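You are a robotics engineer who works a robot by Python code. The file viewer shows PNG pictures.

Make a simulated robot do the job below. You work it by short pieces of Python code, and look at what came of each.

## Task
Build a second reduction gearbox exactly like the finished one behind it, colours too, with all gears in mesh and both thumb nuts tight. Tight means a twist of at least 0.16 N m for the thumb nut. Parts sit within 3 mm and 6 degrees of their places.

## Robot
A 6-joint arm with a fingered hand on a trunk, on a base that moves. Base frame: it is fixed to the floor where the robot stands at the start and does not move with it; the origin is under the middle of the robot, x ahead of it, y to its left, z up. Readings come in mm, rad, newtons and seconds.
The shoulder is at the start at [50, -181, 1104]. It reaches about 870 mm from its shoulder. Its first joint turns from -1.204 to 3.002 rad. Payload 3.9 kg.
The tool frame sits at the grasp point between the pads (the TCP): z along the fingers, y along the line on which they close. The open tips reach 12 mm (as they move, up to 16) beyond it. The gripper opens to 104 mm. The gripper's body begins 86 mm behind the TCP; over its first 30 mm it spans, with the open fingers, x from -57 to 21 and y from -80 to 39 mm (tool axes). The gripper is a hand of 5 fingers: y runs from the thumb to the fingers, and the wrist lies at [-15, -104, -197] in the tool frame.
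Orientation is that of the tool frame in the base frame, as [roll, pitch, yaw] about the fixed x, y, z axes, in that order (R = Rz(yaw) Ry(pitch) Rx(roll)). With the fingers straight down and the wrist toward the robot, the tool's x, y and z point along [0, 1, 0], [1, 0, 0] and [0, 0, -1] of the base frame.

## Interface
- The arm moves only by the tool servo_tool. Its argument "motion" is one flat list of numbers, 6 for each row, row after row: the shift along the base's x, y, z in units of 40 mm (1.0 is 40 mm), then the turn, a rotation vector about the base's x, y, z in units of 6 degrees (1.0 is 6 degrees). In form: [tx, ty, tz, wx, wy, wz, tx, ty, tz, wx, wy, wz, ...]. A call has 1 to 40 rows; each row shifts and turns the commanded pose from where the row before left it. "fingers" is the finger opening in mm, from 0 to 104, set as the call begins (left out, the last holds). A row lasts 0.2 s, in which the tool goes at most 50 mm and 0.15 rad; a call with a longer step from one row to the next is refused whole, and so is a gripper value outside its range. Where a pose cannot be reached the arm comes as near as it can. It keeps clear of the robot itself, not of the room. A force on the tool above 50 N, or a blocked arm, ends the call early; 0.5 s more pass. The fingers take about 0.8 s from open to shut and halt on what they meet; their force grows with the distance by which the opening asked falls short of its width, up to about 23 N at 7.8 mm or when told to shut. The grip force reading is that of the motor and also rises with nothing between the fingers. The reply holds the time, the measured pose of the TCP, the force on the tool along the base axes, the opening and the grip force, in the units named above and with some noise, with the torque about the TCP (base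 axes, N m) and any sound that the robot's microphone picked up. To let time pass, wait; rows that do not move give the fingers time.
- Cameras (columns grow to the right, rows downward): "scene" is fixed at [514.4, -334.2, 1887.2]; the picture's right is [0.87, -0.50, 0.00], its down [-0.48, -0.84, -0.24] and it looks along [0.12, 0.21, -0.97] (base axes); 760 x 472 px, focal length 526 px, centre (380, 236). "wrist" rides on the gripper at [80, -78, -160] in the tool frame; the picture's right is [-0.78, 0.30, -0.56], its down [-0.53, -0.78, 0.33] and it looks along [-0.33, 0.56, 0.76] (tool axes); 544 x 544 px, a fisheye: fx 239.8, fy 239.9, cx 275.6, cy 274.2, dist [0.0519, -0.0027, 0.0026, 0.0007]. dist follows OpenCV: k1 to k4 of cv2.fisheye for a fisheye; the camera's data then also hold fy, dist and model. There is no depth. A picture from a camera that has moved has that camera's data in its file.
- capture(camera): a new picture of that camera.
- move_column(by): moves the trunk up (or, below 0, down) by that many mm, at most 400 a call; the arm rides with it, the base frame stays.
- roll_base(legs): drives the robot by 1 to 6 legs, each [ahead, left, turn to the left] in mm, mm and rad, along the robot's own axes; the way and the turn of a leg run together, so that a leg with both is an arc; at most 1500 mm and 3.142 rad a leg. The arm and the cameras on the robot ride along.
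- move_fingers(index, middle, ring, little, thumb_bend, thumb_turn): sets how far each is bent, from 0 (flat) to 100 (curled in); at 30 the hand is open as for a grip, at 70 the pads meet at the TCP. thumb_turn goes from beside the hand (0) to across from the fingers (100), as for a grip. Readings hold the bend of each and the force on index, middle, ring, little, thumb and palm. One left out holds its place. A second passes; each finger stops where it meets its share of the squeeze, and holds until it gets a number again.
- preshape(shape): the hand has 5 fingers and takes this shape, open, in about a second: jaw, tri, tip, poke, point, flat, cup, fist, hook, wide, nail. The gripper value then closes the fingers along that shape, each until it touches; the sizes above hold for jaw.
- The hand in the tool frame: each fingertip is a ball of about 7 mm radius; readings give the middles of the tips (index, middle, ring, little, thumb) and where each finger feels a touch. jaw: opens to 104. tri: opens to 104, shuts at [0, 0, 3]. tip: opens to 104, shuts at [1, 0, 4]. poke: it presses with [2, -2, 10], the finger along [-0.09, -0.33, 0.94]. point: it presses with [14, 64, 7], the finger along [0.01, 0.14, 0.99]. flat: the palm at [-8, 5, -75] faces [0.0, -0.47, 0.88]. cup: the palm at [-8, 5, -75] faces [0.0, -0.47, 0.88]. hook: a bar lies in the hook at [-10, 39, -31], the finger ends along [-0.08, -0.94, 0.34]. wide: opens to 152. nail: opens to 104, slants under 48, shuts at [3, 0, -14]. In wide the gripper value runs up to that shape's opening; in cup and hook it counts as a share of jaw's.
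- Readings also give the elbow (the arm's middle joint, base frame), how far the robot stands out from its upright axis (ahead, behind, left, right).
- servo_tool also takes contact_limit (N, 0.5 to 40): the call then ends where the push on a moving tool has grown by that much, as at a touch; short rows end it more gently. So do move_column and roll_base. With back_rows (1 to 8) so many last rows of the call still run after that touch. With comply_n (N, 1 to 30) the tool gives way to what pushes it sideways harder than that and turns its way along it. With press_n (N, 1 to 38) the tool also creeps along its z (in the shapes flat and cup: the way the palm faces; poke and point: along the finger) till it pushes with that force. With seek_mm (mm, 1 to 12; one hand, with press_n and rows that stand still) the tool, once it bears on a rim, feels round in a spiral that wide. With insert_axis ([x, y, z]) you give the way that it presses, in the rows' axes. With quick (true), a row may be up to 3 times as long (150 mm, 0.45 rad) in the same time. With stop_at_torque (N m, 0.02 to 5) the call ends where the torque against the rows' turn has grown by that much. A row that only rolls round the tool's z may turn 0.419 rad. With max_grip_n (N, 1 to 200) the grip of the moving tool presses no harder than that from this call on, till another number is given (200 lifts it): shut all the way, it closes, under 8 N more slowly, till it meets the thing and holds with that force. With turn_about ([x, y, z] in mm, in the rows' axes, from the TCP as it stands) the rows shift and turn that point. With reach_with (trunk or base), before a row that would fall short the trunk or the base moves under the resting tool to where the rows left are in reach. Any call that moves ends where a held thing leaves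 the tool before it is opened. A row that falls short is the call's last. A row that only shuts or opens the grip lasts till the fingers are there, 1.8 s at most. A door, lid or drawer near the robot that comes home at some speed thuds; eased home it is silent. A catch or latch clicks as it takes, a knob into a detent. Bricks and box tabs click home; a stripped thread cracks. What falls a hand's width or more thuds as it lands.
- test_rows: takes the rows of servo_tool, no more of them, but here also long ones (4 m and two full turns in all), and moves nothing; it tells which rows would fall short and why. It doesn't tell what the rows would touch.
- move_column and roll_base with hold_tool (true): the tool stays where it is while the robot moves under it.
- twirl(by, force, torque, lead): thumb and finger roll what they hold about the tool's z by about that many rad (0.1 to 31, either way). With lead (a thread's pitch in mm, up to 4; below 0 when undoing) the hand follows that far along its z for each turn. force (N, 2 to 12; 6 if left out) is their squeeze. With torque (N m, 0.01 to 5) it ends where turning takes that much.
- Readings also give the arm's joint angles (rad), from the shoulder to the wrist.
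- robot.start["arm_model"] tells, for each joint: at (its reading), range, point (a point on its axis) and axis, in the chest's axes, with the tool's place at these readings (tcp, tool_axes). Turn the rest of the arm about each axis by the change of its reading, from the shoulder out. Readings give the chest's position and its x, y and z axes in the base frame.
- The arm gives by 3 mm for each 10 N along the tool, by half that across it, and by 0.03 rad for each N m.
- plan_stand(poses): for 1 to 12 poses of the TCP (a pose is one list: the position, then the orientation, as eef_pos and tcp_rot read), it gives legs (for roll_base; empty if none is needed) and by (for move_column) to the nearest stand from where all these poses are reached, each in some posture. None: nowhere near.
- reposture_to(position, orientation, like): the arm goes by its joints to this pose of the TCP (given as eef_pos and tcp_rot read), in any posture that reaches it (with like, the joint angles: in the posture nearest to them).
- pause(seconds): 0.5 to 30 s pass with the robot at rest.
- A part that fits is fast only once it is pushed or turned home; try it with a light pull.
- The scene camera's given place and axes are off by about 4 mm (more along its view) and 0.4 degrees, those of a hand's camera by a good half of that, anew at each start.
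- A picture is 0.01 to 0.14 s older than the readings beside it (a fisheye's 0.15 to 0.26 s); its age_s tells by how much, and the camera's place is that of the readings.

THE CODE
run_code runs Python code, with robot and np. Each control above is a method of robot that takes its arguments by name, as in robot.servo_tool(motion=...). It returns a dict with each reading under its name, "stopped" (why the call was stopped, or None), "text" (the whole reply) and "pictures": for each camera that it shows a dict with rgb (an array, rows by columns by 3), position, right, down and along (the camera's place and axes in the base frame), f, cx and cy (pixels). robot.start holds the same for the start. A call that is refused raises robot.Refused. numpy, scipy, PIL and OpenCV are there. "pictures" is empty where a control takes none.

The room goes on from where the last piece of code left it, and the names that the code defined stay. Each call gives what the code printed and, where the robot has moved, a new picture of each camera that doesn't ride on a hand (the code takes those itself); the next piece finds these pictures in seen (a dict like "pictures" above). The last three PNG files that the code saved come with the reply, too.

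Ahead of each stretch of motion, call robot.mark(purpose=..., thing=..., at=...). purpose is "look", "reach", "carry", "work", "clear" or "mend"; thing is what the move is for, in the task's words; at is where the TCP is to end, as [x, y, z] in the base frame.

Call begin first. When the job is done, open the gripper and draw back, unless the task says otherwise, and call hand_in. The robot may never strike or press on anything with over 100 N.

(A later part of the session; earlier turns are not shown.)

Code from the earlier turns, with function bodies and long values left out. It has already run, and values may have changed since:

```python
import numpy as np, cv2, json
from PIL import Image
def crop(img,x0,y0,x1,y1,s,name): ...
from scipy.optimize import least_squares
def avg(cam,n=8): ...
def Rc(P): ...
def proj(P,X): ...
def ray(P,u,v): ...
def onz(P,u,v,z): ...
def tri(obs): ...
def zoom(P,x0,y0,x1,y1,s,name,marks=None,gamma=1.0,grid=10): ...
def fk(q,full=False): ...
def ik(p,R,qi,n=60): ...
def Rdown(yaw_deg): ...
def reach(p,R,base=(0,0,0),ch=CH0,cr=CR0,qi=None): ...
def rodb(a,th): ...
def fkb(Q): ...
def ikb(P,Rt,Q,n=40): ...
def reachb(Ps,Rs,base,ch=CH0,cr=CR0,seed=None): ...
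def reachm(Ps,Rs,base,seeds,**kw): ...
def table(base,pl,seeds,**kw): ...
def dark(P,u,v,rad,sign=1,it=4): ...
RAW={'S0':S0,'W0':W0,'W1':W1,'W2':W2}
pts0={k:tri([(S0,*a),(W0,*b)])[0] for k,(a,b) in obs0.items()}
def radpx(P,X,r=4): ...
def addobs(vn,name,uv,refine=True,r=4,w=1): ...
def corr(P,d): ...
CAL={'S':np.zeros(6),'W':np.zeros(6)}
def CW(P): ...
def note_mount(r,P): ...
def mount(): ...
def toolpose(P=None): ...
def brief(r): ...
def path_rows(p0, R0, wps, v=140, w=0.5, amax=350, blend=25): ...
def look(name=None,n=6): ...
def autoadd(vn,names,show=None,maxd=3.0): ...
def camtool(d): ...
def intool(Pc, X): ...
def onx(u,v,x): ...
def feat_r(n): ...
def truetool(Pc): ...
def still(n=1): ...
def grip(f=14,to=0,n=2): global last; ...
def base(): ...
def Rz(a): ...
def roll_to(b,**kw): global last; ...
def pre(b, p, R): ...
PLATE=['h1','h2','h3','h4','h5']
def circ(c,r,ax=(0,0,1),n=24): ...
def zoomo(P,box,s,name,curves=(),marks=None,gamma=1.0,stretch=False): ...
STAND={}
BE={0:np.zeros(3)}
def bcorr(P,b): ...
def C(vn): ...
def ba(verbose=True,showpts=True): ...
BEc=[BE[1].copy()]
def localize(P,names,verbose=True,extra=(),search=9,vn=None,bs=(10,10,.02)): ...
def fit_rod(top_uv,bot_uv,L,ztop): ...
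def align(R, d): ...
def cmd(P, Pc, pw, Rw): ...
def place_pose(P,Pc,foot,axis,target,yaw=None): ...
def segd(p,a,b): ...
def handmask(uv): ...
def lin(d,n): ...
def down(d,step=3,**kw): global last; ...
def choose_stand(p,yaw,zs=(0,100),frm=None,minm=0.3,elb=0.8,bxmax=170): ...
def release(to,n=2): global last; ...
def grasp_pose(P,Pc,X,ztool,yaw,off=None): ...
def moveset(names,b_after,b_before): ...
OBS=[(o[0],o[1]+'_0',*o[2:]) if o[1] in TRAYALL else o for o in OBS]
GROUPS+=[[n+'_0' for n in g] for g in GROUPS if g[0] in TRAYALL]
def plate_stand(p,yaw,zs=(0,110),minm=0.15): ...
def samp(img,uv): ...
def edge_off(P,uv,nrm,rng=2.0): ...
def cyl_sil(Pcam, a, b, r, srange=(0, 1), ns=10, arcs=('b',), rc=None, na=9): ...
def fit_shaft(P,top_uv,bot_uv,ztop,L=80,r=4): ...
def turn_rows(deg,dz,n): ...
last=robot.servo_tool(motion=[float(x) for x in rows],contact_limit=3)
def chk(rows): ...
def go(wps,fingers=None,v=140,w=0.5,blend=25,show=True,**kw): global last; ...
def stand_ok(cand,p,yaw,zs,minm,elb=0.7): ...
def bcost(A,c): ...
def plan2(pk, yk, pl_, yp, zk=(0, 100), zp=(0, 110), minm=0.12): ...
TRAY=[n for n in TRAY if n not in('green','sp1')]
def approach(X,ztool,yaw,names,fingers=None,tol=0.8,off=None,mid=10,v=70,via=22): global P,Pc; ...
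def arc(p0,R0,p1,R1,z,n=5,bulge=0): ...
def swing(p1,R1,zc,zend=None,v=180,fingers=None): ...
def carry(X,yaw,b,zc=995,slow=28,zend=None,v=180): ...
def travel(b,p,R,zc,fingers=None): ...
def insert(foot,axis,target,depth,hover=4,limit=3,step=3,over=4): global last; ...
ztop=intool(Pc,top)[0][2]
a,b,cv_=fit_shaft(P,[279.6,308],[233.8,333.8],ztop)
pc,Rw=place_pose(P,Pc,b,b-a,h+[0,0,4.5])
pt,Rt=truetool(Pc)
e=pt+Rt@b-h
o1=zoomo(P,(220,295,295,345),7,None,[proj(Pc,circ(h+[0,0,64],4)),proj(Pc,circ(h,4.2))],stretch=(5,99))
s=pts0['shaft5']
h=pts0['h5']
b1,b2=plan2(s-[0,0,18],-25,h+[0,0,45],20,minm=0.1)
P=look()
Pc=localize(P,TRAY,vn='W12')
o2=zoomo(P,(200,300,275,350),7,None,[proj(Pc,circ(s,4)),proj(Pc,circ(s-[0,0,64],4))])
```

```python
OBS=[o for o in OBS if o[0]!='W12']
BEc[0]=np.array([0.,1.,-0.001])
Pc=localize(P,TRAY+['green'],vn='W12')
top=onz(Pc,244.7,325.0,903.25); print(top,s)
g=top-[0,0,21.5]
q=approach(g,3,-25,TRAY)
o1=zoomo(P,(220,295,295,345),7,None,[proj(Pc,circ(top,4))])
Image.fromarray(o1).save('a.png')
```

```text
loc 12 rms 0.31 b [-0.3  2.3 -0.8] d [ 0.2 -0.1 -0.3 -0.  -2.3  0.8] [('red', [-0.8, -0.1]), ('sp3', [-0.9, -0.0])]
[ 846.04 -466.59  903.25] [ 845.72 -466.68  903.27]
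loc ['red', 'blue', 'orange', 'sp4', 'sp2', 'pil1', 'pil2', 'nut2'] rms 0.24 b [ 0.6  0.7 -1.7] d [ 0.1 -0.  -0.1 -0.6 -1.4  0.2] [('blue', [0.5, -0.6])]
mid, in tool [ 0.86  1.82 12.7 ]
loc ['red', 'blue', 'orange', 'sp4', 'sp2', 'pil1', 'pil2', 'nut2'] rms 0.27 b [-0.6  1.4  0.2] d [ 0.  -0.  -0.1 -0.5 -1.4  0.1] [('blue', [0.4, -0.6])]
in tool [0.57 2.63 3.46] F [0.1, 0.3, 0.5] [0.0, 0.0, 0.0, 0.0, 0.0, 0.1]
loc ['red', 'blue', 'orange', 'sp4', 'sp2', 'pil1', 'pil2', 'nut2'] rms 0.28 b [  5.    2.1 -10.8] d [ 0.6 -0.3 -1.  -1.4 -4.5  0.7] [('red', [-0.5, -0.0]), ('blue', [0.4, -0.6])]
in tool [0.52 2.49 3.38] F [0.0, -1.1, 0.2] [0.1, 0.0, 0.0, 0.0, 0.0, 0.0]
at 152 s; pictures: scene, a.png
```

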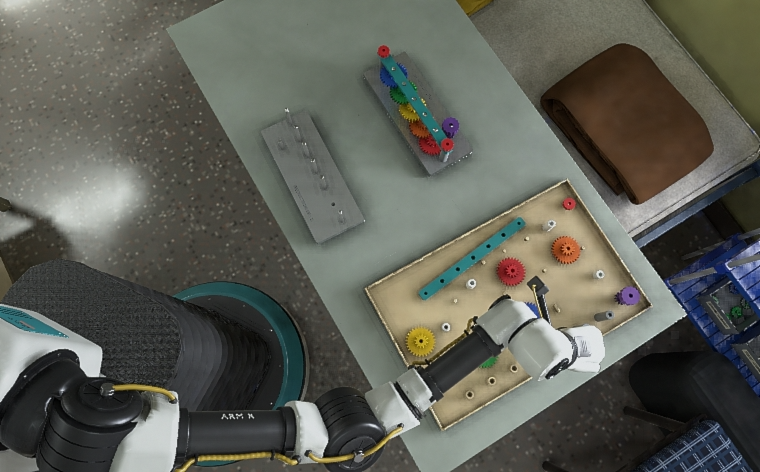

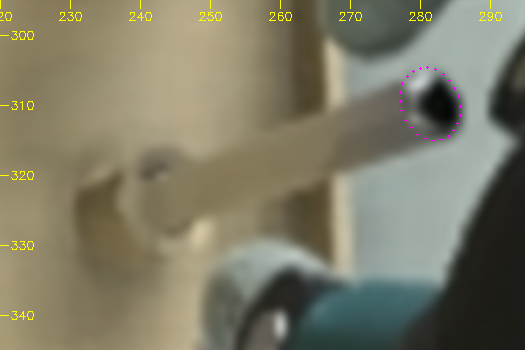

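```python
grip(7)
P=look(); Pc=localize(P,TRAY); print(intool(Pc,[top,g])); ztop=intool(Pc,top)[0][2]
o2=zoomo(P,(220,295,295,345),7,None,[proj(Pc,circ(top,4))])
Image.fromarray(np.hstack([o1,o2])).save('a.png')
assert min(last['finger forces'][0],last['finger forces'][4])>2.5 and not last['stopped']
robot.mark(purpose='carry',thing='shaft',at=[float(h[0]),float(h[1]),885.])
carry(h,20,b2,zend=924)
print(last['fingertips'],last['finger forces'],last['joint angles'])
BEc[0]=np.array([1.5,-1.8,0.])
P=look(); Pc=localize(P,['h5','mnutA'],search=5)
S2=avg('scene',10)
for k in range(1,6): pts0['t%d'%k]=pts0['h%d'%k]+[0,0,64]
zoomo(P,(215,295,295,345),10,'b.png',[proj(Pc,circ(h,4.2))],stretch=(5,99));
zoomo(P,(100,120,320,370),5,'c.png',[proj(Pc,circ(pts0['t%d'%k],4)) for k in range(1,5)],marks=proj(Pc,[pts0[k] for k in ['studA','studB','post']]));
```

```text
t 153.6 pos [844.2, -466.0, 886.1] rot [3.135, 0.003, 1.14] F [-0.2, 0.3, -0.3] T [0.01, -0.05, 0.02] gap 2.6 grip 6.8 stopped None
    ['mean force: [-0.03, 0.03, 0.2]', 'touch: [[-0.4, 4.2, 4.4], -, -, -, [-1.2, -4.2, 3.7]]', "joints allow a turn about the tool's z of: [0.698, -0.698]", 'stops so far: 1']
   tips [0.6, 8.3, 4.1] [0.2, -10.0, 3.7] [6.4, 0.1, 0.0, 0.0, 6.2, 0.0] [-0.03, 0.03, 0.2]
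loc ['red', 'blue', 'orange', 'sp4', 'sp2', 'pil1', 'pil2', 'nut2'] rms 0.28 b [ 1.   1.5 -2.9] d [ 0.2 -0.1 -0.2  0.7 -2.1  0.9] [('blue', [0.5, -0.6]), ('sp2', [0.2, -0.5])]
[[  0.34   2.36 -18.27]
 [  0.38   2.26   3.23]]
t 160.8 pos [604.4, -2.0, 922.4] rot [-3.137, -0.014, 1.917] F [0.0, 0.5, 0.1] T [0.02, -0.02, -0.01] gap 3.8 grip 7.3 stopped None
    ['touch: [[-0.1, 4.4, 3.5], -, -, -, [-1.3, -3.9, 3.1]]', "joints allow a turn about the tool's z of: [0.175, -1.571]", 'stops so far: 1']
[[0.6, 8.3, 4.1], [-7.7, -1.6, -59.0], [-25.9, -5.6, -66.0], [-36.7, -4.4, -71.1], [0.5, -10.1, 2.0]] [6.6, 0.0, 0.0, 0.0, 6.4, 0.0] [0.367, -0.115, 0.0, 2.005, -0.25, -1.689, 0.136]
loc ['h5', 'mnutA'] rms 0.00 b [ 2.6 -1.   1.2] d [ 0.  -0.  -0.   0.3  0.1  0.1] []
at 161 s; pictures: scene, a.png, b.png, c.png
```

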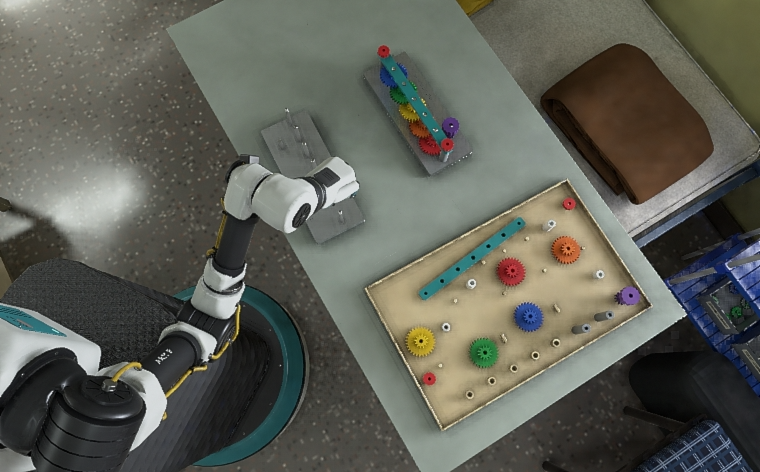

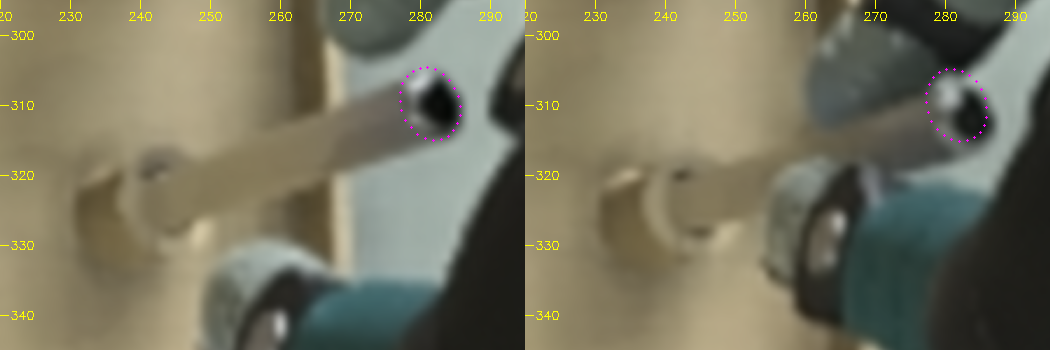

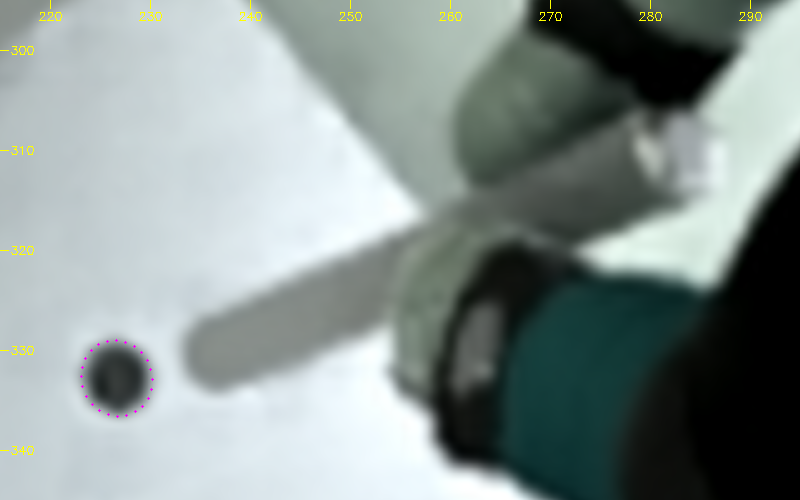

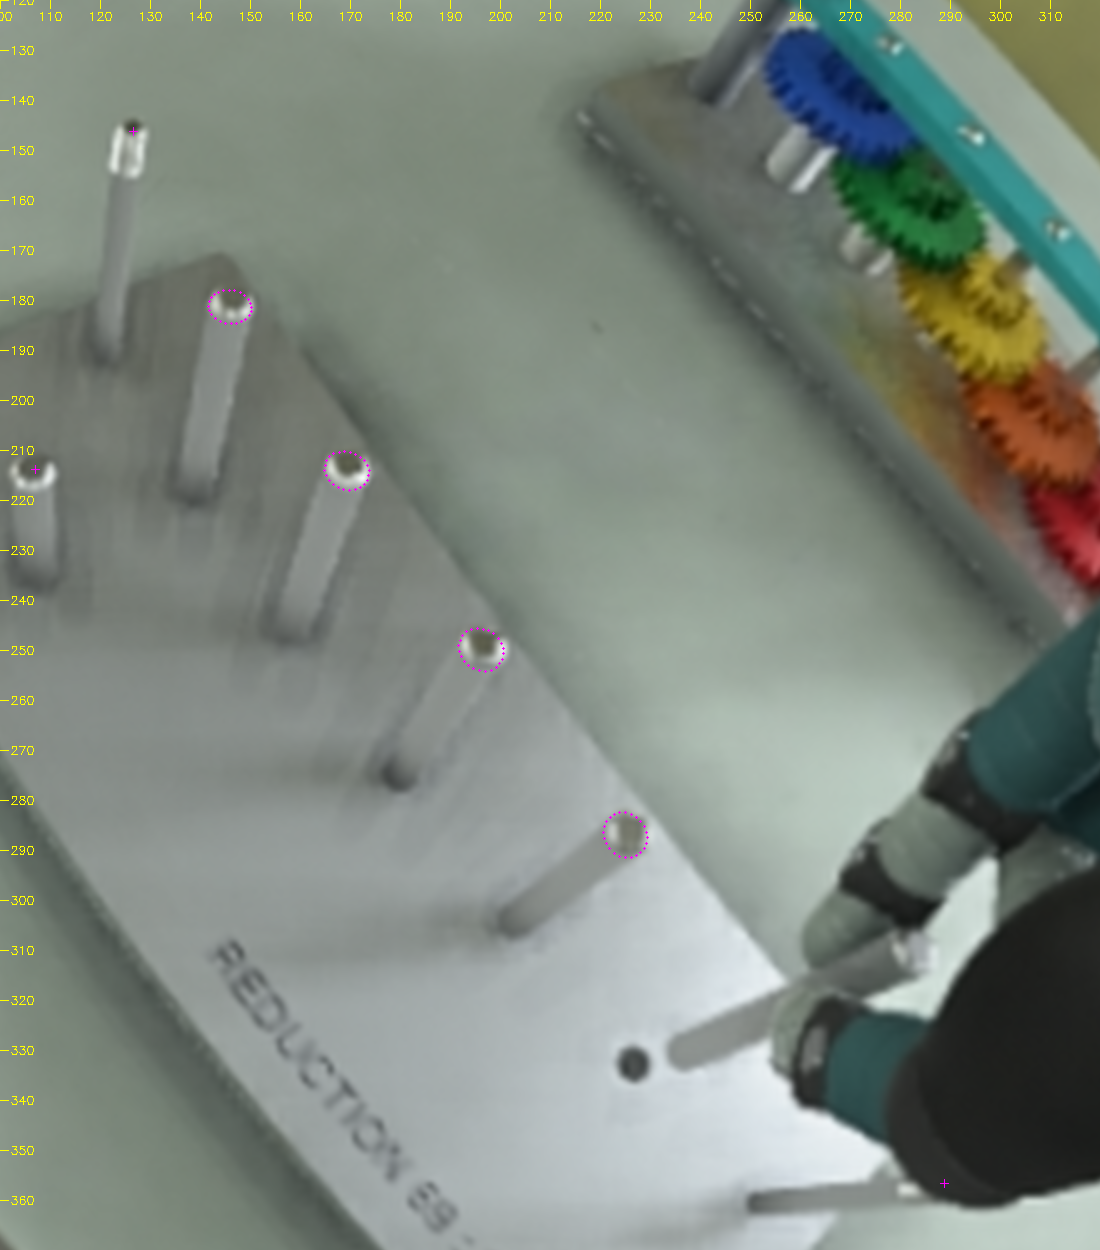

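```python
def feat_r(n): return 2.7 if n[0]=='t' and n[1].isdigit() else (2.0 if n.startswith('stud') else 2.7 if n=='post' else 3.2 if ('nut' in n or n in('br1','br7')) else 4)
Pc=localize(P,['h5','mnutA'],search=3,vn='W13')
for k in range(1,6): pts0['t%d'%k]=pts0['h%d'%k]+[0,0,65]
for n,uv in {'t1':(146.2,179.8),'t2':(169.5,212.7),'t3':(196.7,248.5),'post':(106.8,213.7),'studA':(126.4,145.2)}.items(): print(n,addobs('W13',n,uv,r=feat_r(n)),proj(Pc,pts0[n]))
OBS.append(('W13','t4',225.6,286.2,0.4))
for n,uv in {'t1':(170.3,212.3),'t2':(196.8,247.7),'post':(128.8,246.7),'studA':(147.6,174.2)}.items(): print(n,addobs('W11',n,uv,r=feat_r(n)),proj(C('W11'),pts0[n]))
RAW['S2']=S2
TRAY=['yellow','green','red','blue','orange','nut1','sp1','sp3','sp4','sp2','br1','br2','br3','br4','br5','br6','br7','pil1','pil2','nut2']
for n in TRAY+['knob']: addobs('S2',n,proj(C('S0'),pts0[n])[0],r=feat_r(n))
OBS=[o for o in OBS if o[0] not in('W8','W10','W12')]
for vn in ('W8','W10','W12'):
    Pv=C(vn)
    for n in TRAY+['knob']:
        uv=proj(Pv,pts0[n])[0]
        if handmask(uv) or radpx(Pv,pts0[n],feat_r(n))<1.6: continue
        u2=np.array(dark(RAW[vn],*uv,radpx(Pv,pts0[n],feat_r(n))))
        if np.linalg.norm(u2-uv)<2: OBS.append((vn,n,*u2,1))
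GROUPS.append(['t1','t2','t3','t4'])
def ba2(**kw):
    global OBS
    ba(**kw)
ba(showpts=TRAY+['knob','t1','t2','t3','t4','post','studA','studB']+PLATE)
```

```text
loc ['h5', 'mnutA'] rms 0.00 b [ 2.6 -1.   1.3] d [ 0.  -0.  -0.1  0.3  0.2  0.1] []
t1 (np.float64(146.5056742409252), np.float64(177.9589919010377)) [[146.1  180.59]]
t2 (np.float64(169.6464075357409), np.float64(211.92539339156323)) [[169.55 213.39]]
t3 (np.float64(196.6064458816679), np.float64(248.2536280588379)) [[196.5  249.35]]
post (np.float64(106.73892193030703), np.float64(212.67301463058678)) [[107.03 213.77]]
studA (np.float64(126.39203851498993), np.float64(145.17866009102812)) [[126.58 146.3 ]]
t1 (np.float64(170.95634065084687), np.float64(211.55056627756193)) [[170.53 213.62]]
t2 (np.float64(196.51666031153277), np.float64(247.62468090510245)) [[197.   249.58]]
post (np.float64(129.49591721213486), np.float64(246.43440895414483)) [[129.74 247.36]]
studA (np.float64(147.6585424159257), np.float64(173.89551420823048)) [[147.96 175.45]]
S0 rms 0.15  [('studA', [-0.1, -0.8])]
W0 rms 0.17 [ 0.4  0.5 -0.  -0.3  0.6  0.5] [('ms3', [-0.6, -0.4])]
W2 rms 0.13 [-0.1 -0.6 -0.2  0.1  2.3 -1. ] [('mnutB', [-0.5, -0.2])]
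W1 rms 0.08 [ 0.2 -0.1 -0.1 -0.   0.6  2.6] []
W3 rms 0.13 [-1.  -0.2 -0.3 -1.2 -1.7  0. ] [('shaft1_0', [0.0, -0.6])]
W4 rms 0.06 [ 1.1 -0.2 -0.2 -1.5 -0.8 -1.1] []
W5 rms 0.19 [ 0.1 -0.  -0.1 -1.6  0.7 -1.5] [('studA', [-0.7, -0.4])]
W6 rms 0.42 [ 0.3 -0.2 -0.4  0.1  1.  -0.4] [('post', [0.5, -1.3])]
W7 rms 0.06 [-0.5  0.3  0.7 -2.2 -2.8 -0.4] []
W9 rms 0.01 [-0.3  0.2  0.4 -1.9 -1.6 -0.7] []
W11 rms 0.11 [-0.   0.   0.   1.1  0.7  0.5] []
W13 rms 0.19 [-0.2  0.1  0.3  1.2  2.2 -0.1] [('t1', [0.1, 0.6])]
S2 rms 0.1  []
W8 rms 0.09 [-0.8  0.4  1.5  0.9 -2.9  1.8] []
W10 rms 0.08 [ 0.5 -0.3 -0.8  2.   1.6  0.7] []
W12 rms 0.1 [ 0.2 -0.1 -0.3  1.9  1.1  0.8] []
S [ 3.36  0.29  3.24  0.04  0.39 -0.13] [2.63 2.34 2.42 0.12 0.14 0.16]
W [ 1.4  -0.08 -0.7  -0.22  0.3   0.14] [0.55 0.66 2.26 0.1  0.1  0.13]
{1: [2.8, -1.5, -0.5], 2: [2.7, -1.9, -0.1], 3: [1.1, -1.2, -0.0], 4: [0.8, -2.3, -1.3], 5: [2.2, -1.4, 0.7], 6: [-1.7, 2.7, -0.1], 7: [0.9, -2.2, 0.4], 9: [-0.4, 3.5, -1.4], 10: [2.6, -1.0, 2.1]}
h1 [610.47 158.52 840.67] [2.1 1.7 2. ]
h2 [608.81 118.09 840.68] [2.1 1.6 2. ]
h3 [607.23  77.74 840.64] [2.  1.5 2. ]
h4 [605.4   37.49 840.69] [1.9 1.5 2. ]
h5 [603.72  -2.88 840.64] [1.8 1.4 2. ]
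studA [612.43 200.79 911.9 ] [2.2 1.8 1.9]
studB [602.46 -44.75 911.9 ] [1.7 1.4 1.9]
post [570.55 160.06 880.86] [2.1 1.7 2. ]
t1 [611.77 159.82 905.59] [2.3 1.8 2.3]
t2 [609.45 119.23 905.45] [2.2 1.7 2.3]
yellow [ 618.71 -333.12  841.83] [1.3 1.2 2.2]
green [ 715.03 -413.18  841.86] [1.3 1.3 2.2]
red [ 850.69 -304.97  841.84] [1.6 1.5 2.2]
blue [ 830.38 -398.63  841.87] [1.5 1.5 2.2]
orange [ 974.45 -322.89  841.8 ] [1.9 1.7 2.2]
nut1 [ 596.55 -402.24  836.13] [1.2 1.2 2.2]
sp1 [ 676.41 -334.28  831.79] [1.3 1.2 2.3]
sp3 [ 764.4  -286.44  849.61] [1.5 1.3 2.2]
sp4 [ 967.27 -263.69  859.54] [2.  1.7 2.2]
sp2 [1000.61 -398.9   841.21] [2.  1.8 2.3]
br2 [ 718.11 -251.67  831.78] [1.5 1.3 2.2]
br3 [ 758.22 -246.81  831.8 ] [1.6 1.3 2.2]
br4 [ 798.28 -242.    831.8 ] [1.6 1.4 2.2]
br5 [ 838.47 -237.1   831.78] [1.7 1.4 2.2]
br6 [ 878.67 -232.4   831.82] [1.8 1.5 2.2]
br7 [ 920.6  -227.55  831.83] [1.9 1.6 2.2]
pil1 [ 899.19 -468.13  879.05] [1.6 1.7 2.1]
pil2 [ 953.27 -469.8   879.1 ] [1.7 1.8 2.1]
nut2 [1035.2  -244.61  836.03] [2.2 1.8 2.2]
knob [1015.32 -461.15  867.85] [1.9 1.9 2.2]
at 161 s; pictures: none, as the robot has not moved
```

```python
OBS=[o for o in OBS if not (o[0] in('W11','W13') and o[1] in('t1','t2','t3','t4','post','studA'))]
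OBS+=[('W13',n,*uv,0.5) for n,uv in {'t1':(146.2,179.9),'t2':(169.5,212.7),'t3':(196.7,248.6),'post':(106.8,213.7),'studA':(126.4,145.4)}.items()]
GROUPS=[g for g in GROUPS if g[0]!='t1']
OBS=[o for o in OBS if not (o[0]=='W6' and o[1] in('post','studA'))]+[('W6','post',236,361.3,0.4),('W6','studA',226,285.8,0.3)]
ba(showpts=['post','studA','studB','mnutA','yellow','br4']+PLATE)
for k in range(1,6): pts0['t%d'%k]=pts0['h%d'%k]+[0,0,65]
Pt=camtool(CAL['W']); h=pts0['h5']
Pc=C('W13'); print([ (proj(Pc,pts0['t%d'%k])[0]).round(1) for k in range(1,5)])
a,b,cv_=fit_shaft(P,[282.4,310.3],[236.3,330.4],ztop)
pc,Rw=place_pose(P,Pc,b,b-a,h+[0,0,12]); go([(pc,Rw)],v=40,w=0.2)
print(last['fingertips'],last['finger forces'],last['joint angles'])
BEc[0]=BE[STAND['W13']].copy()
P=look(); Pc=localize(P,['h5','mnutA'],bs=(2,2,.003),search=3)
pt,Rt=truetool(Pc); print('foot-hole',pt+Rt@b-h,'axis',100*Rt@(b-a)/80)
zoomo(P,(200,270,295,345),10,'a.png',cv_+[proj(Pc,circ(h,4.2)),proj(Pc,circ(pts0['t4'],2.7)),proj(Pc,circ(pts0['h4'],4))],stretch=(5,99));
```

```text
S0 rms 0.14  [('studA', [-0.1, -0.6])]
W0 rms 0.17 [ 0.3  0.6 -0.  -0.2  1.   0.3] [('ms3', [-0.6, -0.4])]
W2 rms 0.13 [-0.1 -0.6 -0.1  0.2  2.5 -1.1] [('mnutB', [-0.5, -0.2])]
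W1 rms 0.08 [ 0.2 -0.1 -0.1 -0.   0.9  2.4] []
W3 rms 0.13 [-0.9 -0.2 -0.3 -1.2 -1.5 -0. ] [('shaft1_0', [0.0, -0.6])]
W4 rms 0.06 [ 1.1 -0.3 -0.1 -1.5 -0.6 -1.2] []
W5 rms 0.13 [-0.   0.   0.  -0.9  0.4 -0.9] []
W6 rms 0.07 [ 0.2 -0.2 -0.3  0.4  1.  -0.3] []
W7 rms 0.06 [-0.5  0.3  0.8 -2.1 -2.6 -0.4] []
W9 rms 0.01 [-0.3  0.2  0.4 -2.  -1.6 -0.7] []
W11 rms 0.03 [ 0.2 -0.1 -0.2  0.1  0.6 -0.1] []
W13 rms 0.04 [-0.1  0.1  0.2  1.2  0.9  0.4] []
S2 rms 0.1  []
W8 rms 0.09 [-0.9  0.4  1.5  0.9 -2.8  1.8] []
W10 rms 0.08 [ 0.5 -0.3 -0.8  2.   1.7  0.7] []
W12 rms 0.1 [ 0.2 -0.1 -0.3  1.9  1.2  0.8] []
S [ 3.12  0.39  3.21  0.04  0.4  -0.14] [2.62 2.34 2.42 0.12 0.14 0.16]
W [ 1.43 -0.08 -0.75 -0.22  0.29  0.14] [0.55 0.66 2.26 0.1  0.1  0.13]
{1: [2.6, -1.7, -0.2], 2: [2.5, -1.8, -0.2], 3: [1.2, -1.2, -0.0], 4: [0.8, -2.4, -1.3], 5: [2.2, -1.3, 0.3], 6: [-1.6, 2.7, -0.1], 7: [0.9, -1.8, -0.7], 9: [-0.4, 3.4, -1.4], 10: [2.8, -1.2, 2.2]}
h1 [610.43 158.54 840.51] [2.1 1.7 2. ]
h2 [608.79 118.13 840.51] [2.1 1.6 2. ]
h3 [607.21  77.75 840.48] [2.  1.5 2. ]
h4 [605.4   37.55 840.53] [1.9 1.5 2. ]
h5 [603.73  -2.85 840.47] [1.8 1.4 2. ]
mnutA [849.24 216.04 917.01] [2.5 1.9 2. ]
studA [612.17 200.27 912.03] [2.2 1.8 1.9]
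studB [602.38 -44.69 912.01] [1.7 1.4 1.9]
post [570.48 159.98 879.67] [2.1 1.7 2. ]
yellow [ 618.73 -333.16  841.85] [1.3 1.2 2.2]
br4 [ 798.3  -242.01  831.84] [1.6 1.4 2.2]
[array([146.1, 180.2]), array([169.6, 213. ]), array([196.5, 249. ]), array([225.4, 286.3])]
shaft top [ -0.45   2.47 -18.27] foot [-1.36 -1.86 61.61] tilt [-0.66 -3.11] n 25 rms 0.13 bias -0.09 foot px [236.26 330.66]
t 161.9 pos [601.9, 0.3, 914.0] rot [3.084, -0.006, 1.916] F [-0.8, 0.3, 0.6] T [0.01, -0.01, 0.04] gap 3.8 grip 7.3 stopped None
    ['touch: [[0.6, 3.2, 4.3], -, -, -, [-1.4, -4.1, 3.3]]', "joints allow a turn about the tool's z of: [0.0, -1.745]", 'stops so far: 1']
[[0.6, 8.3, 4.1], [-7.7, -1.6, -59.0], [-25.9, -5.6, -66.0], [-36.7, -4.4, -71.1], [0.5, -10.1, 2.0]] [6.6, 0.0, 0.1, 0.0, 6.4, 0.0] [0.305, -0.15, 0.0, 2.032, -0.29, -1.592, 0.119]
loc ['h5', 'mnutA'] rms 0.02 b [ 2.1 -0.9  2.3] d [-0.5  0.3  0.4 -4.4 -2.2 -1.2] []
foot-hole [ 0.36 -0.3  11.69] axis [   0.27   -0.63 -100.  ]
at 162 s; pictures: scene, a.png
```

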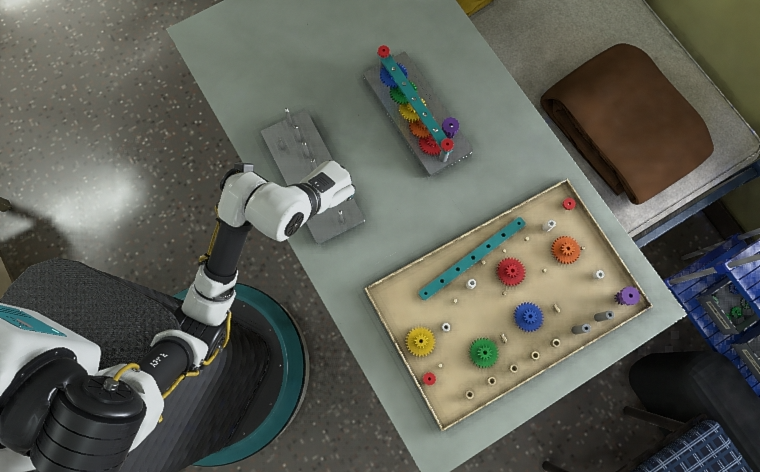

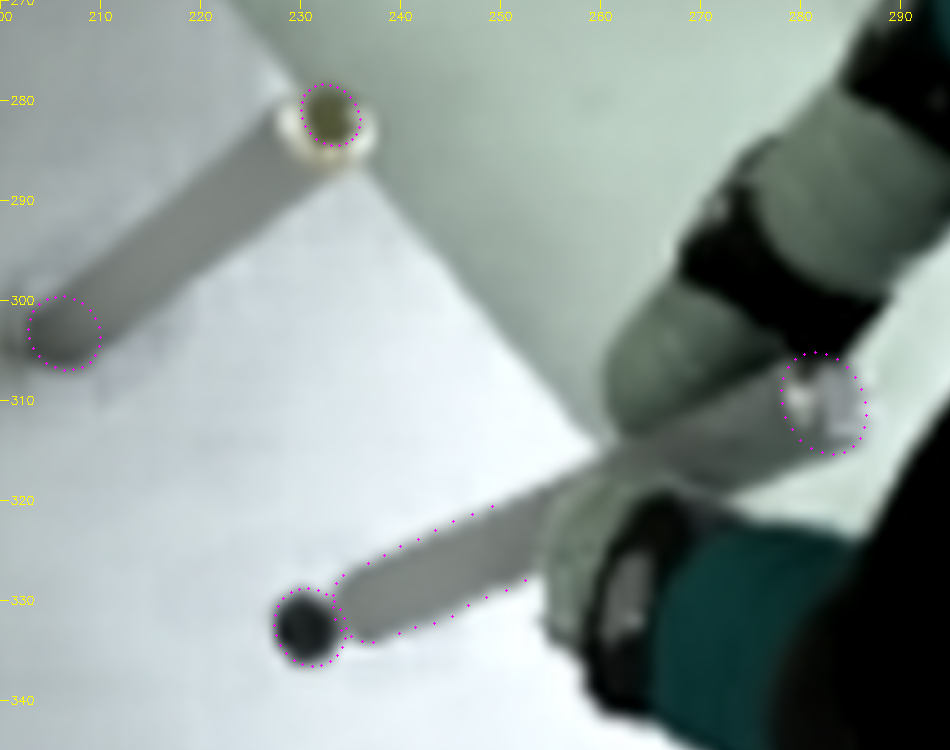

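```python
sunk=insert(b,b-a,h,16,hover=4,limit=2.5)
P=look(); Pc=localize(P,['mnutA'],bs=(1,1,.002),search=3)
zoomo(P,(200,250,300,350),8,'a.png',[proj(Pc,circ(h,4.2)),proj(Pc,circ(pts0['t4'],2.7)),proj(Pc,circ(pts0['t5'],2.7)),proj(Pc,circ(pts0['h4'],4))],stretch=(5,99));
```

```text
t 164.9 pos [601.1, -1.2, 887.0] rot [3.089, -0.015, 1.917] F [-0.3, 0.2, 0.6] T [-0.03, -0.01, 0.03] gap 4.0 grip 3.7 stopped stopped in row 11: the force on the tool changed by as much as was asked; the commanded pose now lies on the row's line, as far along as the tool got
    ['touch: [[0.1, 2.9, 4.1], -, -, -, [-0.2, -3.6, 2.8]]', "joints allow a turn about the tool's z of: [0.0, -1.745]", 'stops so far: 1', "stopped in row 11: the force on the tool changed by as much as was asked; the commanded pose now lies on the row's line, as far along as the tool got"]
sunk 16.8 of 16.0 xy drift [0.19 1.1 ] turn 0
loc ['mnutA'] rms 0.03 b [ 1.6 -0.9  2.6] d [ -0.7   0.4   0.4 -19.4  -3.7  -2.9] []
at 165 s; pictures: scene, a.png
```

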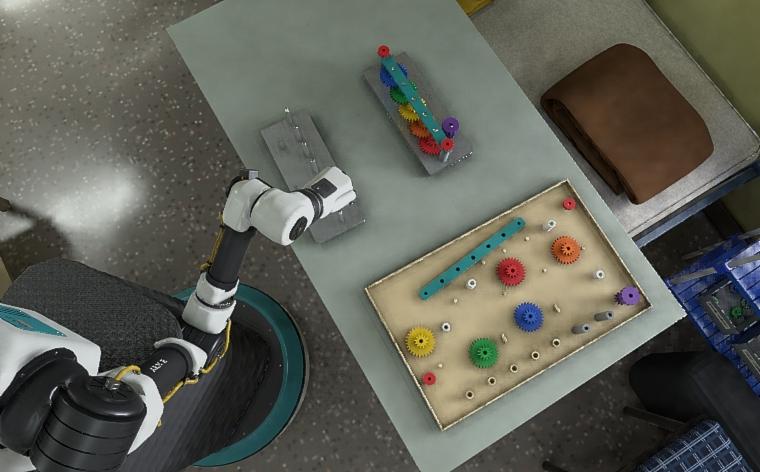

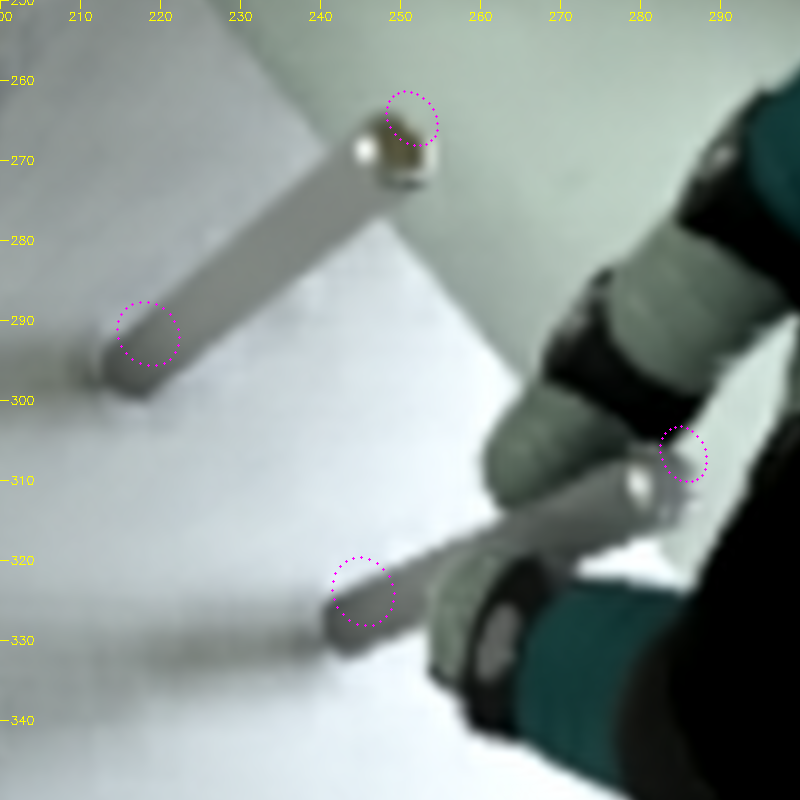

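```python
P5=C('W5'); zpl=float(np.mean([pts0[k][2] for k in PLATE]))
cor=np.array([onz(P5,*uv,zpl) for uv in [(155,281.5),(113,356),(292.5,430),(309.5,367)]]); print(cor)
VIEWS=['W5','W6','W9','W11','W13']
def edge_pts(cor,e,n):
    a,b=cor[e],cor[(e+1)%4]; t=np.linspace(0.06,0.94,n); X=a+t[:,None]*(b-a)
    d=(b-a)/np.linalg.norm(b-a); N=np.cross(d,[0,0,1.]); N*=np.sign(N@(a-cor.mean(0))); return X,N,d
def imgnorm(Pv,X,d,N):
    uv=proj(Pv,X); tg=proj(Pv,X+d)-uv; n=np.c_[-tg[:,1],tg[:,0]]; n/=np.linalg.norm(n,axis=1)[:,None]
    return uv,n*np.sign(((proj(Pv,X+N)-uv)*n).sum(1))[:,None]
hm=lambda uv: np.array([handmask(p) for p in uv])
for e in range(4):
    X,N,d=edge_pts(cor,e,30)
    for vn in VIEWS:
        Pv=C(vn); uv,n=imgnorm(Pv,X,d,N); t,gm,ok=edge_off(Pv,uv,n,3.5); ok&=(gm>5)&~hm(uv)
        sc=((proj(Pv,X+N)-uv)*n).sum(1); o=t/sc
        if ok.sum()>4:
            s_=np.linspace(0.06,0.94,30); A=np.c_[1-s_,s_][ok]; x=least_squares(lambda x:A@x-o[ok],[0,0],loss='cauchy',f_scale=0.3).x
            print(e,vn,ok.sum(),x.round(2),'mad %.2f'%np.median(np.abs(A@x-o[ok])),'g %.0f'%np.median(gm[ok]),'cam',Pv['position'].round())
```

```text
[[655.22 215.16 840.5 ]
 [546.77 218.65 840.5 ]
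 [534.9  -59.19 840.5 ]
 [643.43 -63.31 840.5 ]]
0 W5 30 [0.54 1.53] mad 0.05 g 44 cam [ 547.  203. 1154.]
0 W6 30 [0.71 1.59] mad 0.15 g 44 cam [ 523.  239. 1069.]
0 W9 24 [1.19 2.  ] mad 0.17 g 15 cam [ 491.  123. 1040.]
0 W11 23 [0.84 1.8 ] mad 0.12 g 18 cam [ 507.   84. 1086.]
0 W13 29 [0.81 1.2 ] mad 0.48 g 13 cam [ 508.   43. 1085.]
1 W5 30 [0.6  0.81] mad 0.08 g 77 cam [ 547.  203. 1154.]
1 W6 30 [0.94 0.9 ] mad 0.07 g 84 cam [ 523.  239. 1069.]
1 W9 30 [0.61 0.83] mad 0.06 g 57 cam [ 491.  123. 1040.]
1 W11 30 [0.91 0.87] mad 0.06 g 46 cam [ 507.   84. 1086.]
1 W13 30 [1.2  0.48] mad 0.08 g 34 cam [ 508.   43. 1085.]
2 W5 28 [0.12 0.21] mad 0.17 g 33 cam [ 547.  203. 1154.]
2 W6 22 [ 0.75 -0.06] mad 0.21 g 35 cam [ 523.  239. 1069.]
2 W9 29 [0.49 0.73] mad 0.14 g 38 cam [ 491.  123. 1040.]
2 W11 29 [0.4  0.71] mad 0.06 g 41 cam [ 507.   84. 1086.]
2 W13 26 [0.37 0.31] mad 0.08 g 36 cam [ 508.   43. 1085.]
3 W5 16 [1.05 0.8 ] mad 0.06 g 47 cam [ 547.  203. 1154.]
3 W6 8 [0.87 0.71] mad 0.08 g 52 cam [ 523.  239. 1069.]
3 W9 13 [1.17 1.09] mad 0.18 g 17 cam [ 491.  123. 1040.]
3 W11 20 [1.06 0.43] mad 0.12 g 20 cam [ 507.   84. 1086.]
3 W13 23 [1.18 0.06] mad 0.18 g 21 cam [ 508.   43. 1085.]
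at 165 s; pictures: none, as the robot has not moved
```

```python
offs=[(0.78,1.62),(0.9,0.8),(0.42,0.45),(1.07,0.6)]
lines=[]
for e in range(4):
    X,N,d=edge_pts(cor,e,2); lines.append((cor[e]+N*offs[e][0],cor[(e+1)%4]+N*offs[e][1]))
def inter(l1,l2):
    t=np.linalg.solve(np.c_[(l1[1]-l1[0])[:2],-(l2[1]-l2[0])[:2]],(l2[0]-l1[0])[:2]); return l1[0]+t[0]*(l1[1]-l1[0])
COR=np.array([inter(lines[e-1],lines[e]) for e in range(4)]); print(COR,np.linalg.norm(COR-np.roll(COR,1,0),axis=1))
BP=[np.array([2.0,-1.5,0.])]
def loc_plate(P,extra=(),verbose=True,skip=None,show=False):
    P0=CW(P); b=BP[0].copy(); cam=lambda x: bcorr(corr(P0,x[3:]),x[:3]); x=np.r_[b,np.zeros(6)]
    E=[edge_pts(COR,e,[22,44,22,44][e]) for e in range(4)]
    X=np.vstack([e[0] for e in E]); Nn=np.vstack([np.tile(e[1],(len(e[0]),1)) for e in E]); D=np.vstack([np.tile(e[2],(len(e[0]),1)) for e in E]); eid=np.concatenate([[i]*len(e[0]) for i,e in enumerate(E)])
    for rng,fs in ((5,1.0),(2.5,0.5),(1.2,0.25)):
        Pv=cam(x); uv,n=imgnorm(Pv,X,D,Nn); t,gm,ok=edge_off(P,uv,n,rng); ok&=(gm>6)&~hm(uv)
        if skip is not None: ok&=~skip(uv)
        tg=uv+t[:,None]*n
        def f(x):
            Pv=cam(x); r=[(((proj(Pv,X[ok])-tg[ok])*n[ok]).sum(1))/0.3/fs*0.25]
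            for o in extra: r.append((proj(Pv,pts0[o[0]])[0]-o[1:3])*o[3]/0.12)
            return np.concatenate(r+[(x[:3]-b)/[8,8,.015],x[3:]/[.8,.8,.8,.003,.003,.003]])
        x=least_squares(f,x,loss='cauchy' if rng<3 else 'soft_l1',f_scale=1.0,x_scale=[1,1,.003,1,1,1,.003,.003,.003]).x
    Pv=cam(x); rr=((proj(Pv,X)-tg)*n).sum(1); good=ok&(np.abs(rr)<0.5)
    if verbose: print('plate inliers',[int((good&(eid==i)).sum()) for i in range(4)],'rms %.2f'%np.sqrt((rr[good]**2).mean()),'b',(x[:3]*[1,1,1e3]).round(1),'d',(x[3:]*[1,1,1,1e3,1e3,1e3]).round(1))
    if good.sum()>35: BP[0]=0.5*BP[0]+0.5*x[:3]
    Pv['edges']=tg[good]
    return Pv
for vn in VIEWS:
    Pv=loc_plate(RAW[vn]); print(vn,(intool(Pv,pts0['t3'])-intool(C(vn),pts0['t3'])))
robot.mark(purpose='clear',thing='shaft',at=[601,-1,945])
release(30)
P=look(); Pc=loc_plate(P)
zoomo(P,(90,110,330,400),4,'a.png',[Pc['edges']]+[proj(Pc,circ(pts0['t%d'%k],2.7,n=12)) for k in range(1,6)]+[proj(Pc,circ(pts0['h%d'%k],4,n=12)) for k in range(1,6)]);
```

```text
[[655.85 215.91 840.5 ]
 [545.94 220.3  840.5 ]
 [534.08 -59.58 840.5 ]
 [644.48 -63.8  840.5 ]] [279.95 110.   280.13 110.48]
plate inliers [22, 44, 20, 21] rms 0.11 b [ 2.3 -1.4  1.1] d [ 0.1 -0.1 -0.1 -0.4  1.1 -0.9]
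W5 [[-0.17  0.19  0.33]]
plate inliers [19, 44, 13, 11] rms 0.16 b [ 2.8 -1.5  0.3] d [ 0.1 -0.1 -0.1 -0.4  1.5 -1. ]
W6 [[-0.11 -0.11 -0.2 ]]
plate inliers [15, 44, 20, 17] rms 0.13 b [ 2.  -1.9  1.2] d [-0.4  0.2  0.6 -0.7 -2.3  0.3]
W9 [[ 0.34  0.26 -0.24]]
plate inliers [18, 41, 20, 22] rms 0.12 b [ 0.8 -2.6 -0.5] d [ 0.1 -0.  -0.1  2.  -0.2  1.6]
W11 [[ 0.35  0.1  -0.12]]
plate inliers [12, 39, 17, 31] rms 0.12 b [ 2.7 -1.3 -0.1] d [ 0.1 -0.1 -0.1  0.8  0.8  0.2]
W13 [[-0.02 -0.    0.38]]
t 166.6 pos [600.3, 0.3, 886.4] rot [3.089, -0.015, 1.917] F [-0.1, 0.1, 0.1] T [0.01, -0.03, -0.02] gap 32.5 grip 0.0 stopped None
    ['mean force: [0.14, -0.07, 0.38]', "joints allow a turn about the tool's z of: [0.0, -1.745]", 'stops so far: 1']
plate inliers [14, 41, 14, 15] rms 0.13 b [ 0.9 -2.3 -0.8] d [-0.4  0.2  0.6 -0.2  1.1 -0.6]
at 167 s; pictures: scene, a.png
```

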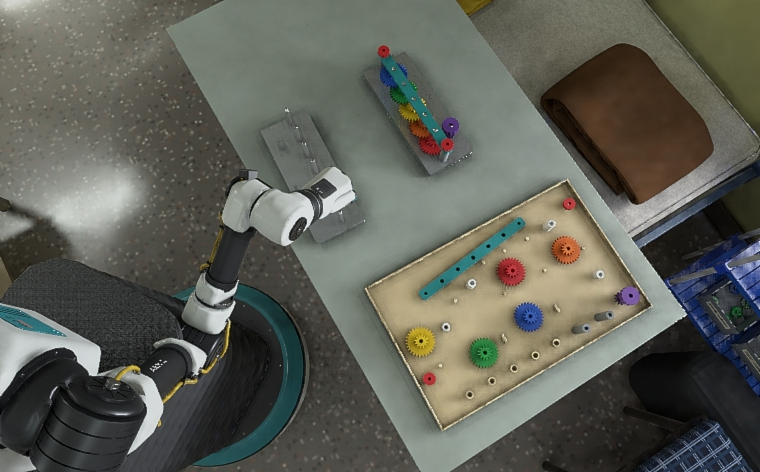

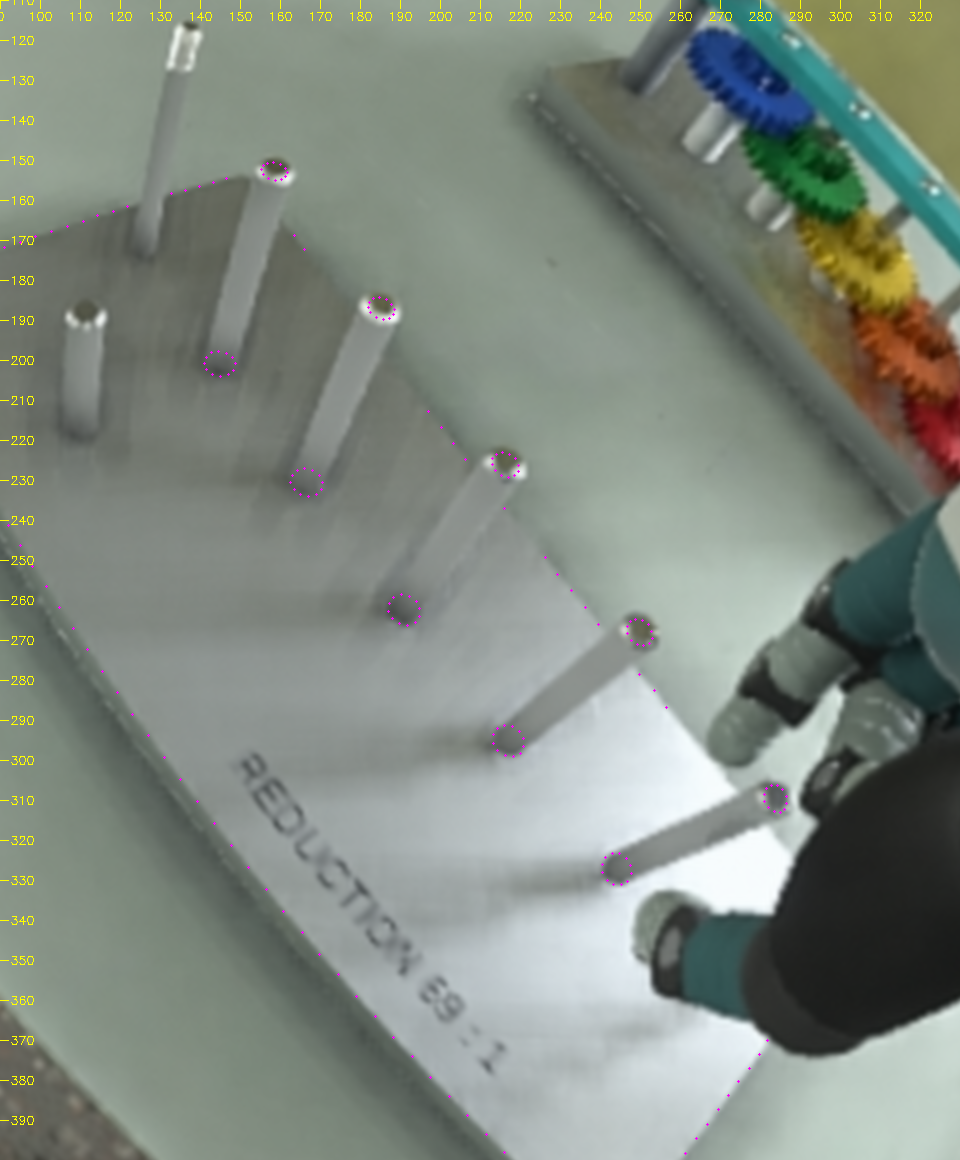

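```python
ZF=822.7
def tile(vn,n,cs,half,s,suffix=''):
    Pv=C(vn); X=pts0[n+suffix]; c=proj(Pv,np.r_[X[:2],(X[2]+ZF)/2])[0].round().astype(int)
    return zoomo(Pv,(c[0]-half,c[1]-half,c[0]+half,c[1]+half),s,None,[proj(Pv,circ(np.r_[X[:2],z],r,n=int(max(12,r*2)))) for z,r in cs(X[2])])
sp=lambda z:[(z,9),(ZF,9),(z,4.3)]
ge=lambda z:[(z,14),(ZF+8,30),(ZF,30)]
r1=np.hstack([tile('W4','sp1',sp,20,8,'_0'),tile('W4','sp3',sp,20,8,'_0'),tile('W12','sp4',sp,20,8),tile('W12','sp2',sp,20,8)])
r2=np.hstack([tile('W12','pil1',lambda z:[(z,8),(ZF,8),(z,3.3)],20,8),tile('W12','nut2',lambda z:[(z,12),(ZF,12),(z,3)],20,8),tile('W4','nut1',lambda z:[(z,12),(ZF,12),(z,3)],20,8,'_0'),tile('W12','knob',lambda z:[(z,17),(z-10,17),(ZF,14),(ZF+9,14)],20,8)])
Image.fromarray(np.vstack([r1,r2])).save('a.png')
Image.fromarray(np.hstack([tile('W12','orange',ge,32,10),tile('W4','green',ge,32,10,'_0')])).save('b.png')
```

```text
at 167 s; pictures: a.png, b.png
```

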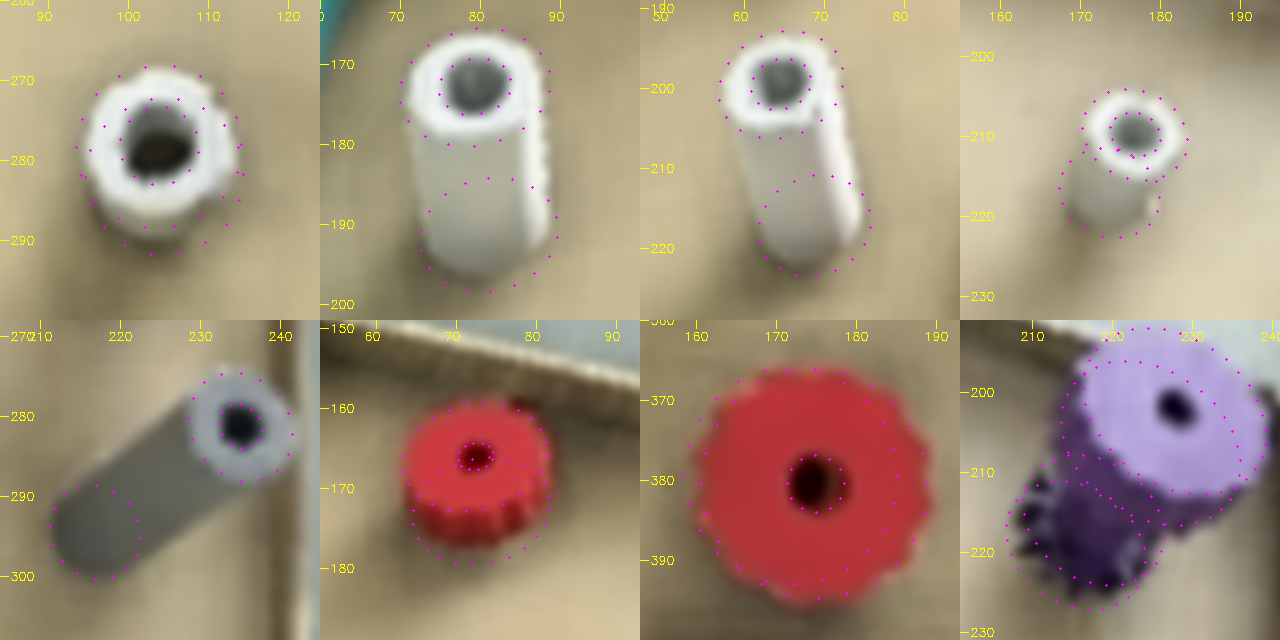

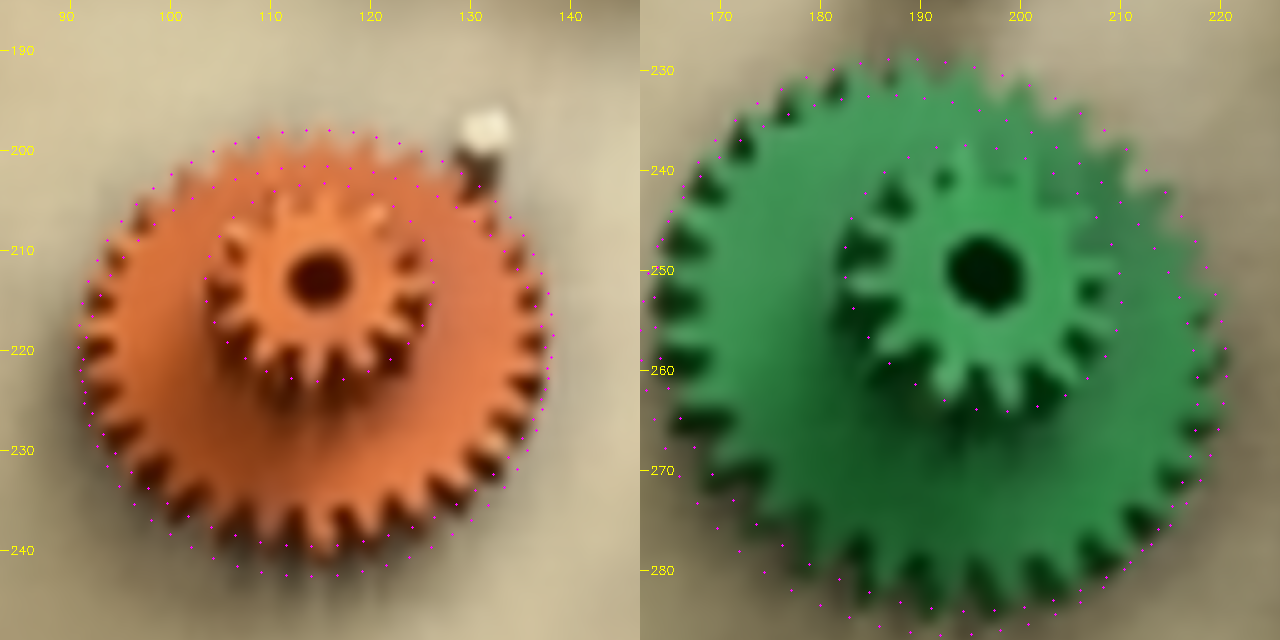

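```python
def ortho(Pv,x0,x1,y0,y1,z,s):
    xs=np.arange(x1,x0,-1/s); ys=np.arange(y1,y0,-1/s)
    X=np.stack(np.meshgrid(xs,ys,indexing='ij'),-1).reshape(-1,2); uv=proj(Pv,np.c_[X,np.full(len(X),z)]).reshape(len(xs),len(ys),2).astype(np.float32)
    o=np.clip(cv2.remap(Pv['rgb'].astype(np.float32),uv[...,0],uv[...,1],cv2.INTER_CUBIC),0,255).astype(np.uint8).copy()
    return o
o=ortho(C('S2'),550,1080,-510,-170,830,2.2)
for x in range(550,1081,50): cv2.putText(o,str(x),(2,int((1080-x)*2.2)+4),0,0.45,(0,0,0),1); cv2.line(o,(35,int((1080-x)*2.2)),(45,int((1080-x)*2.2)),(0,0,0))
for y in range(-500,-170,50): cv2.putText(o,str(y),(int((-170-y)*2.2)-18,14),0,0.45,(0,0,0),1); cv2.line(o,(int((-170-y)*2.2),18),(int((-170-y)*2.2),28),(0,0,0))
Image.fromarray(o).save('a.png')
```

```text
at 167 s; pictures: a.png
```

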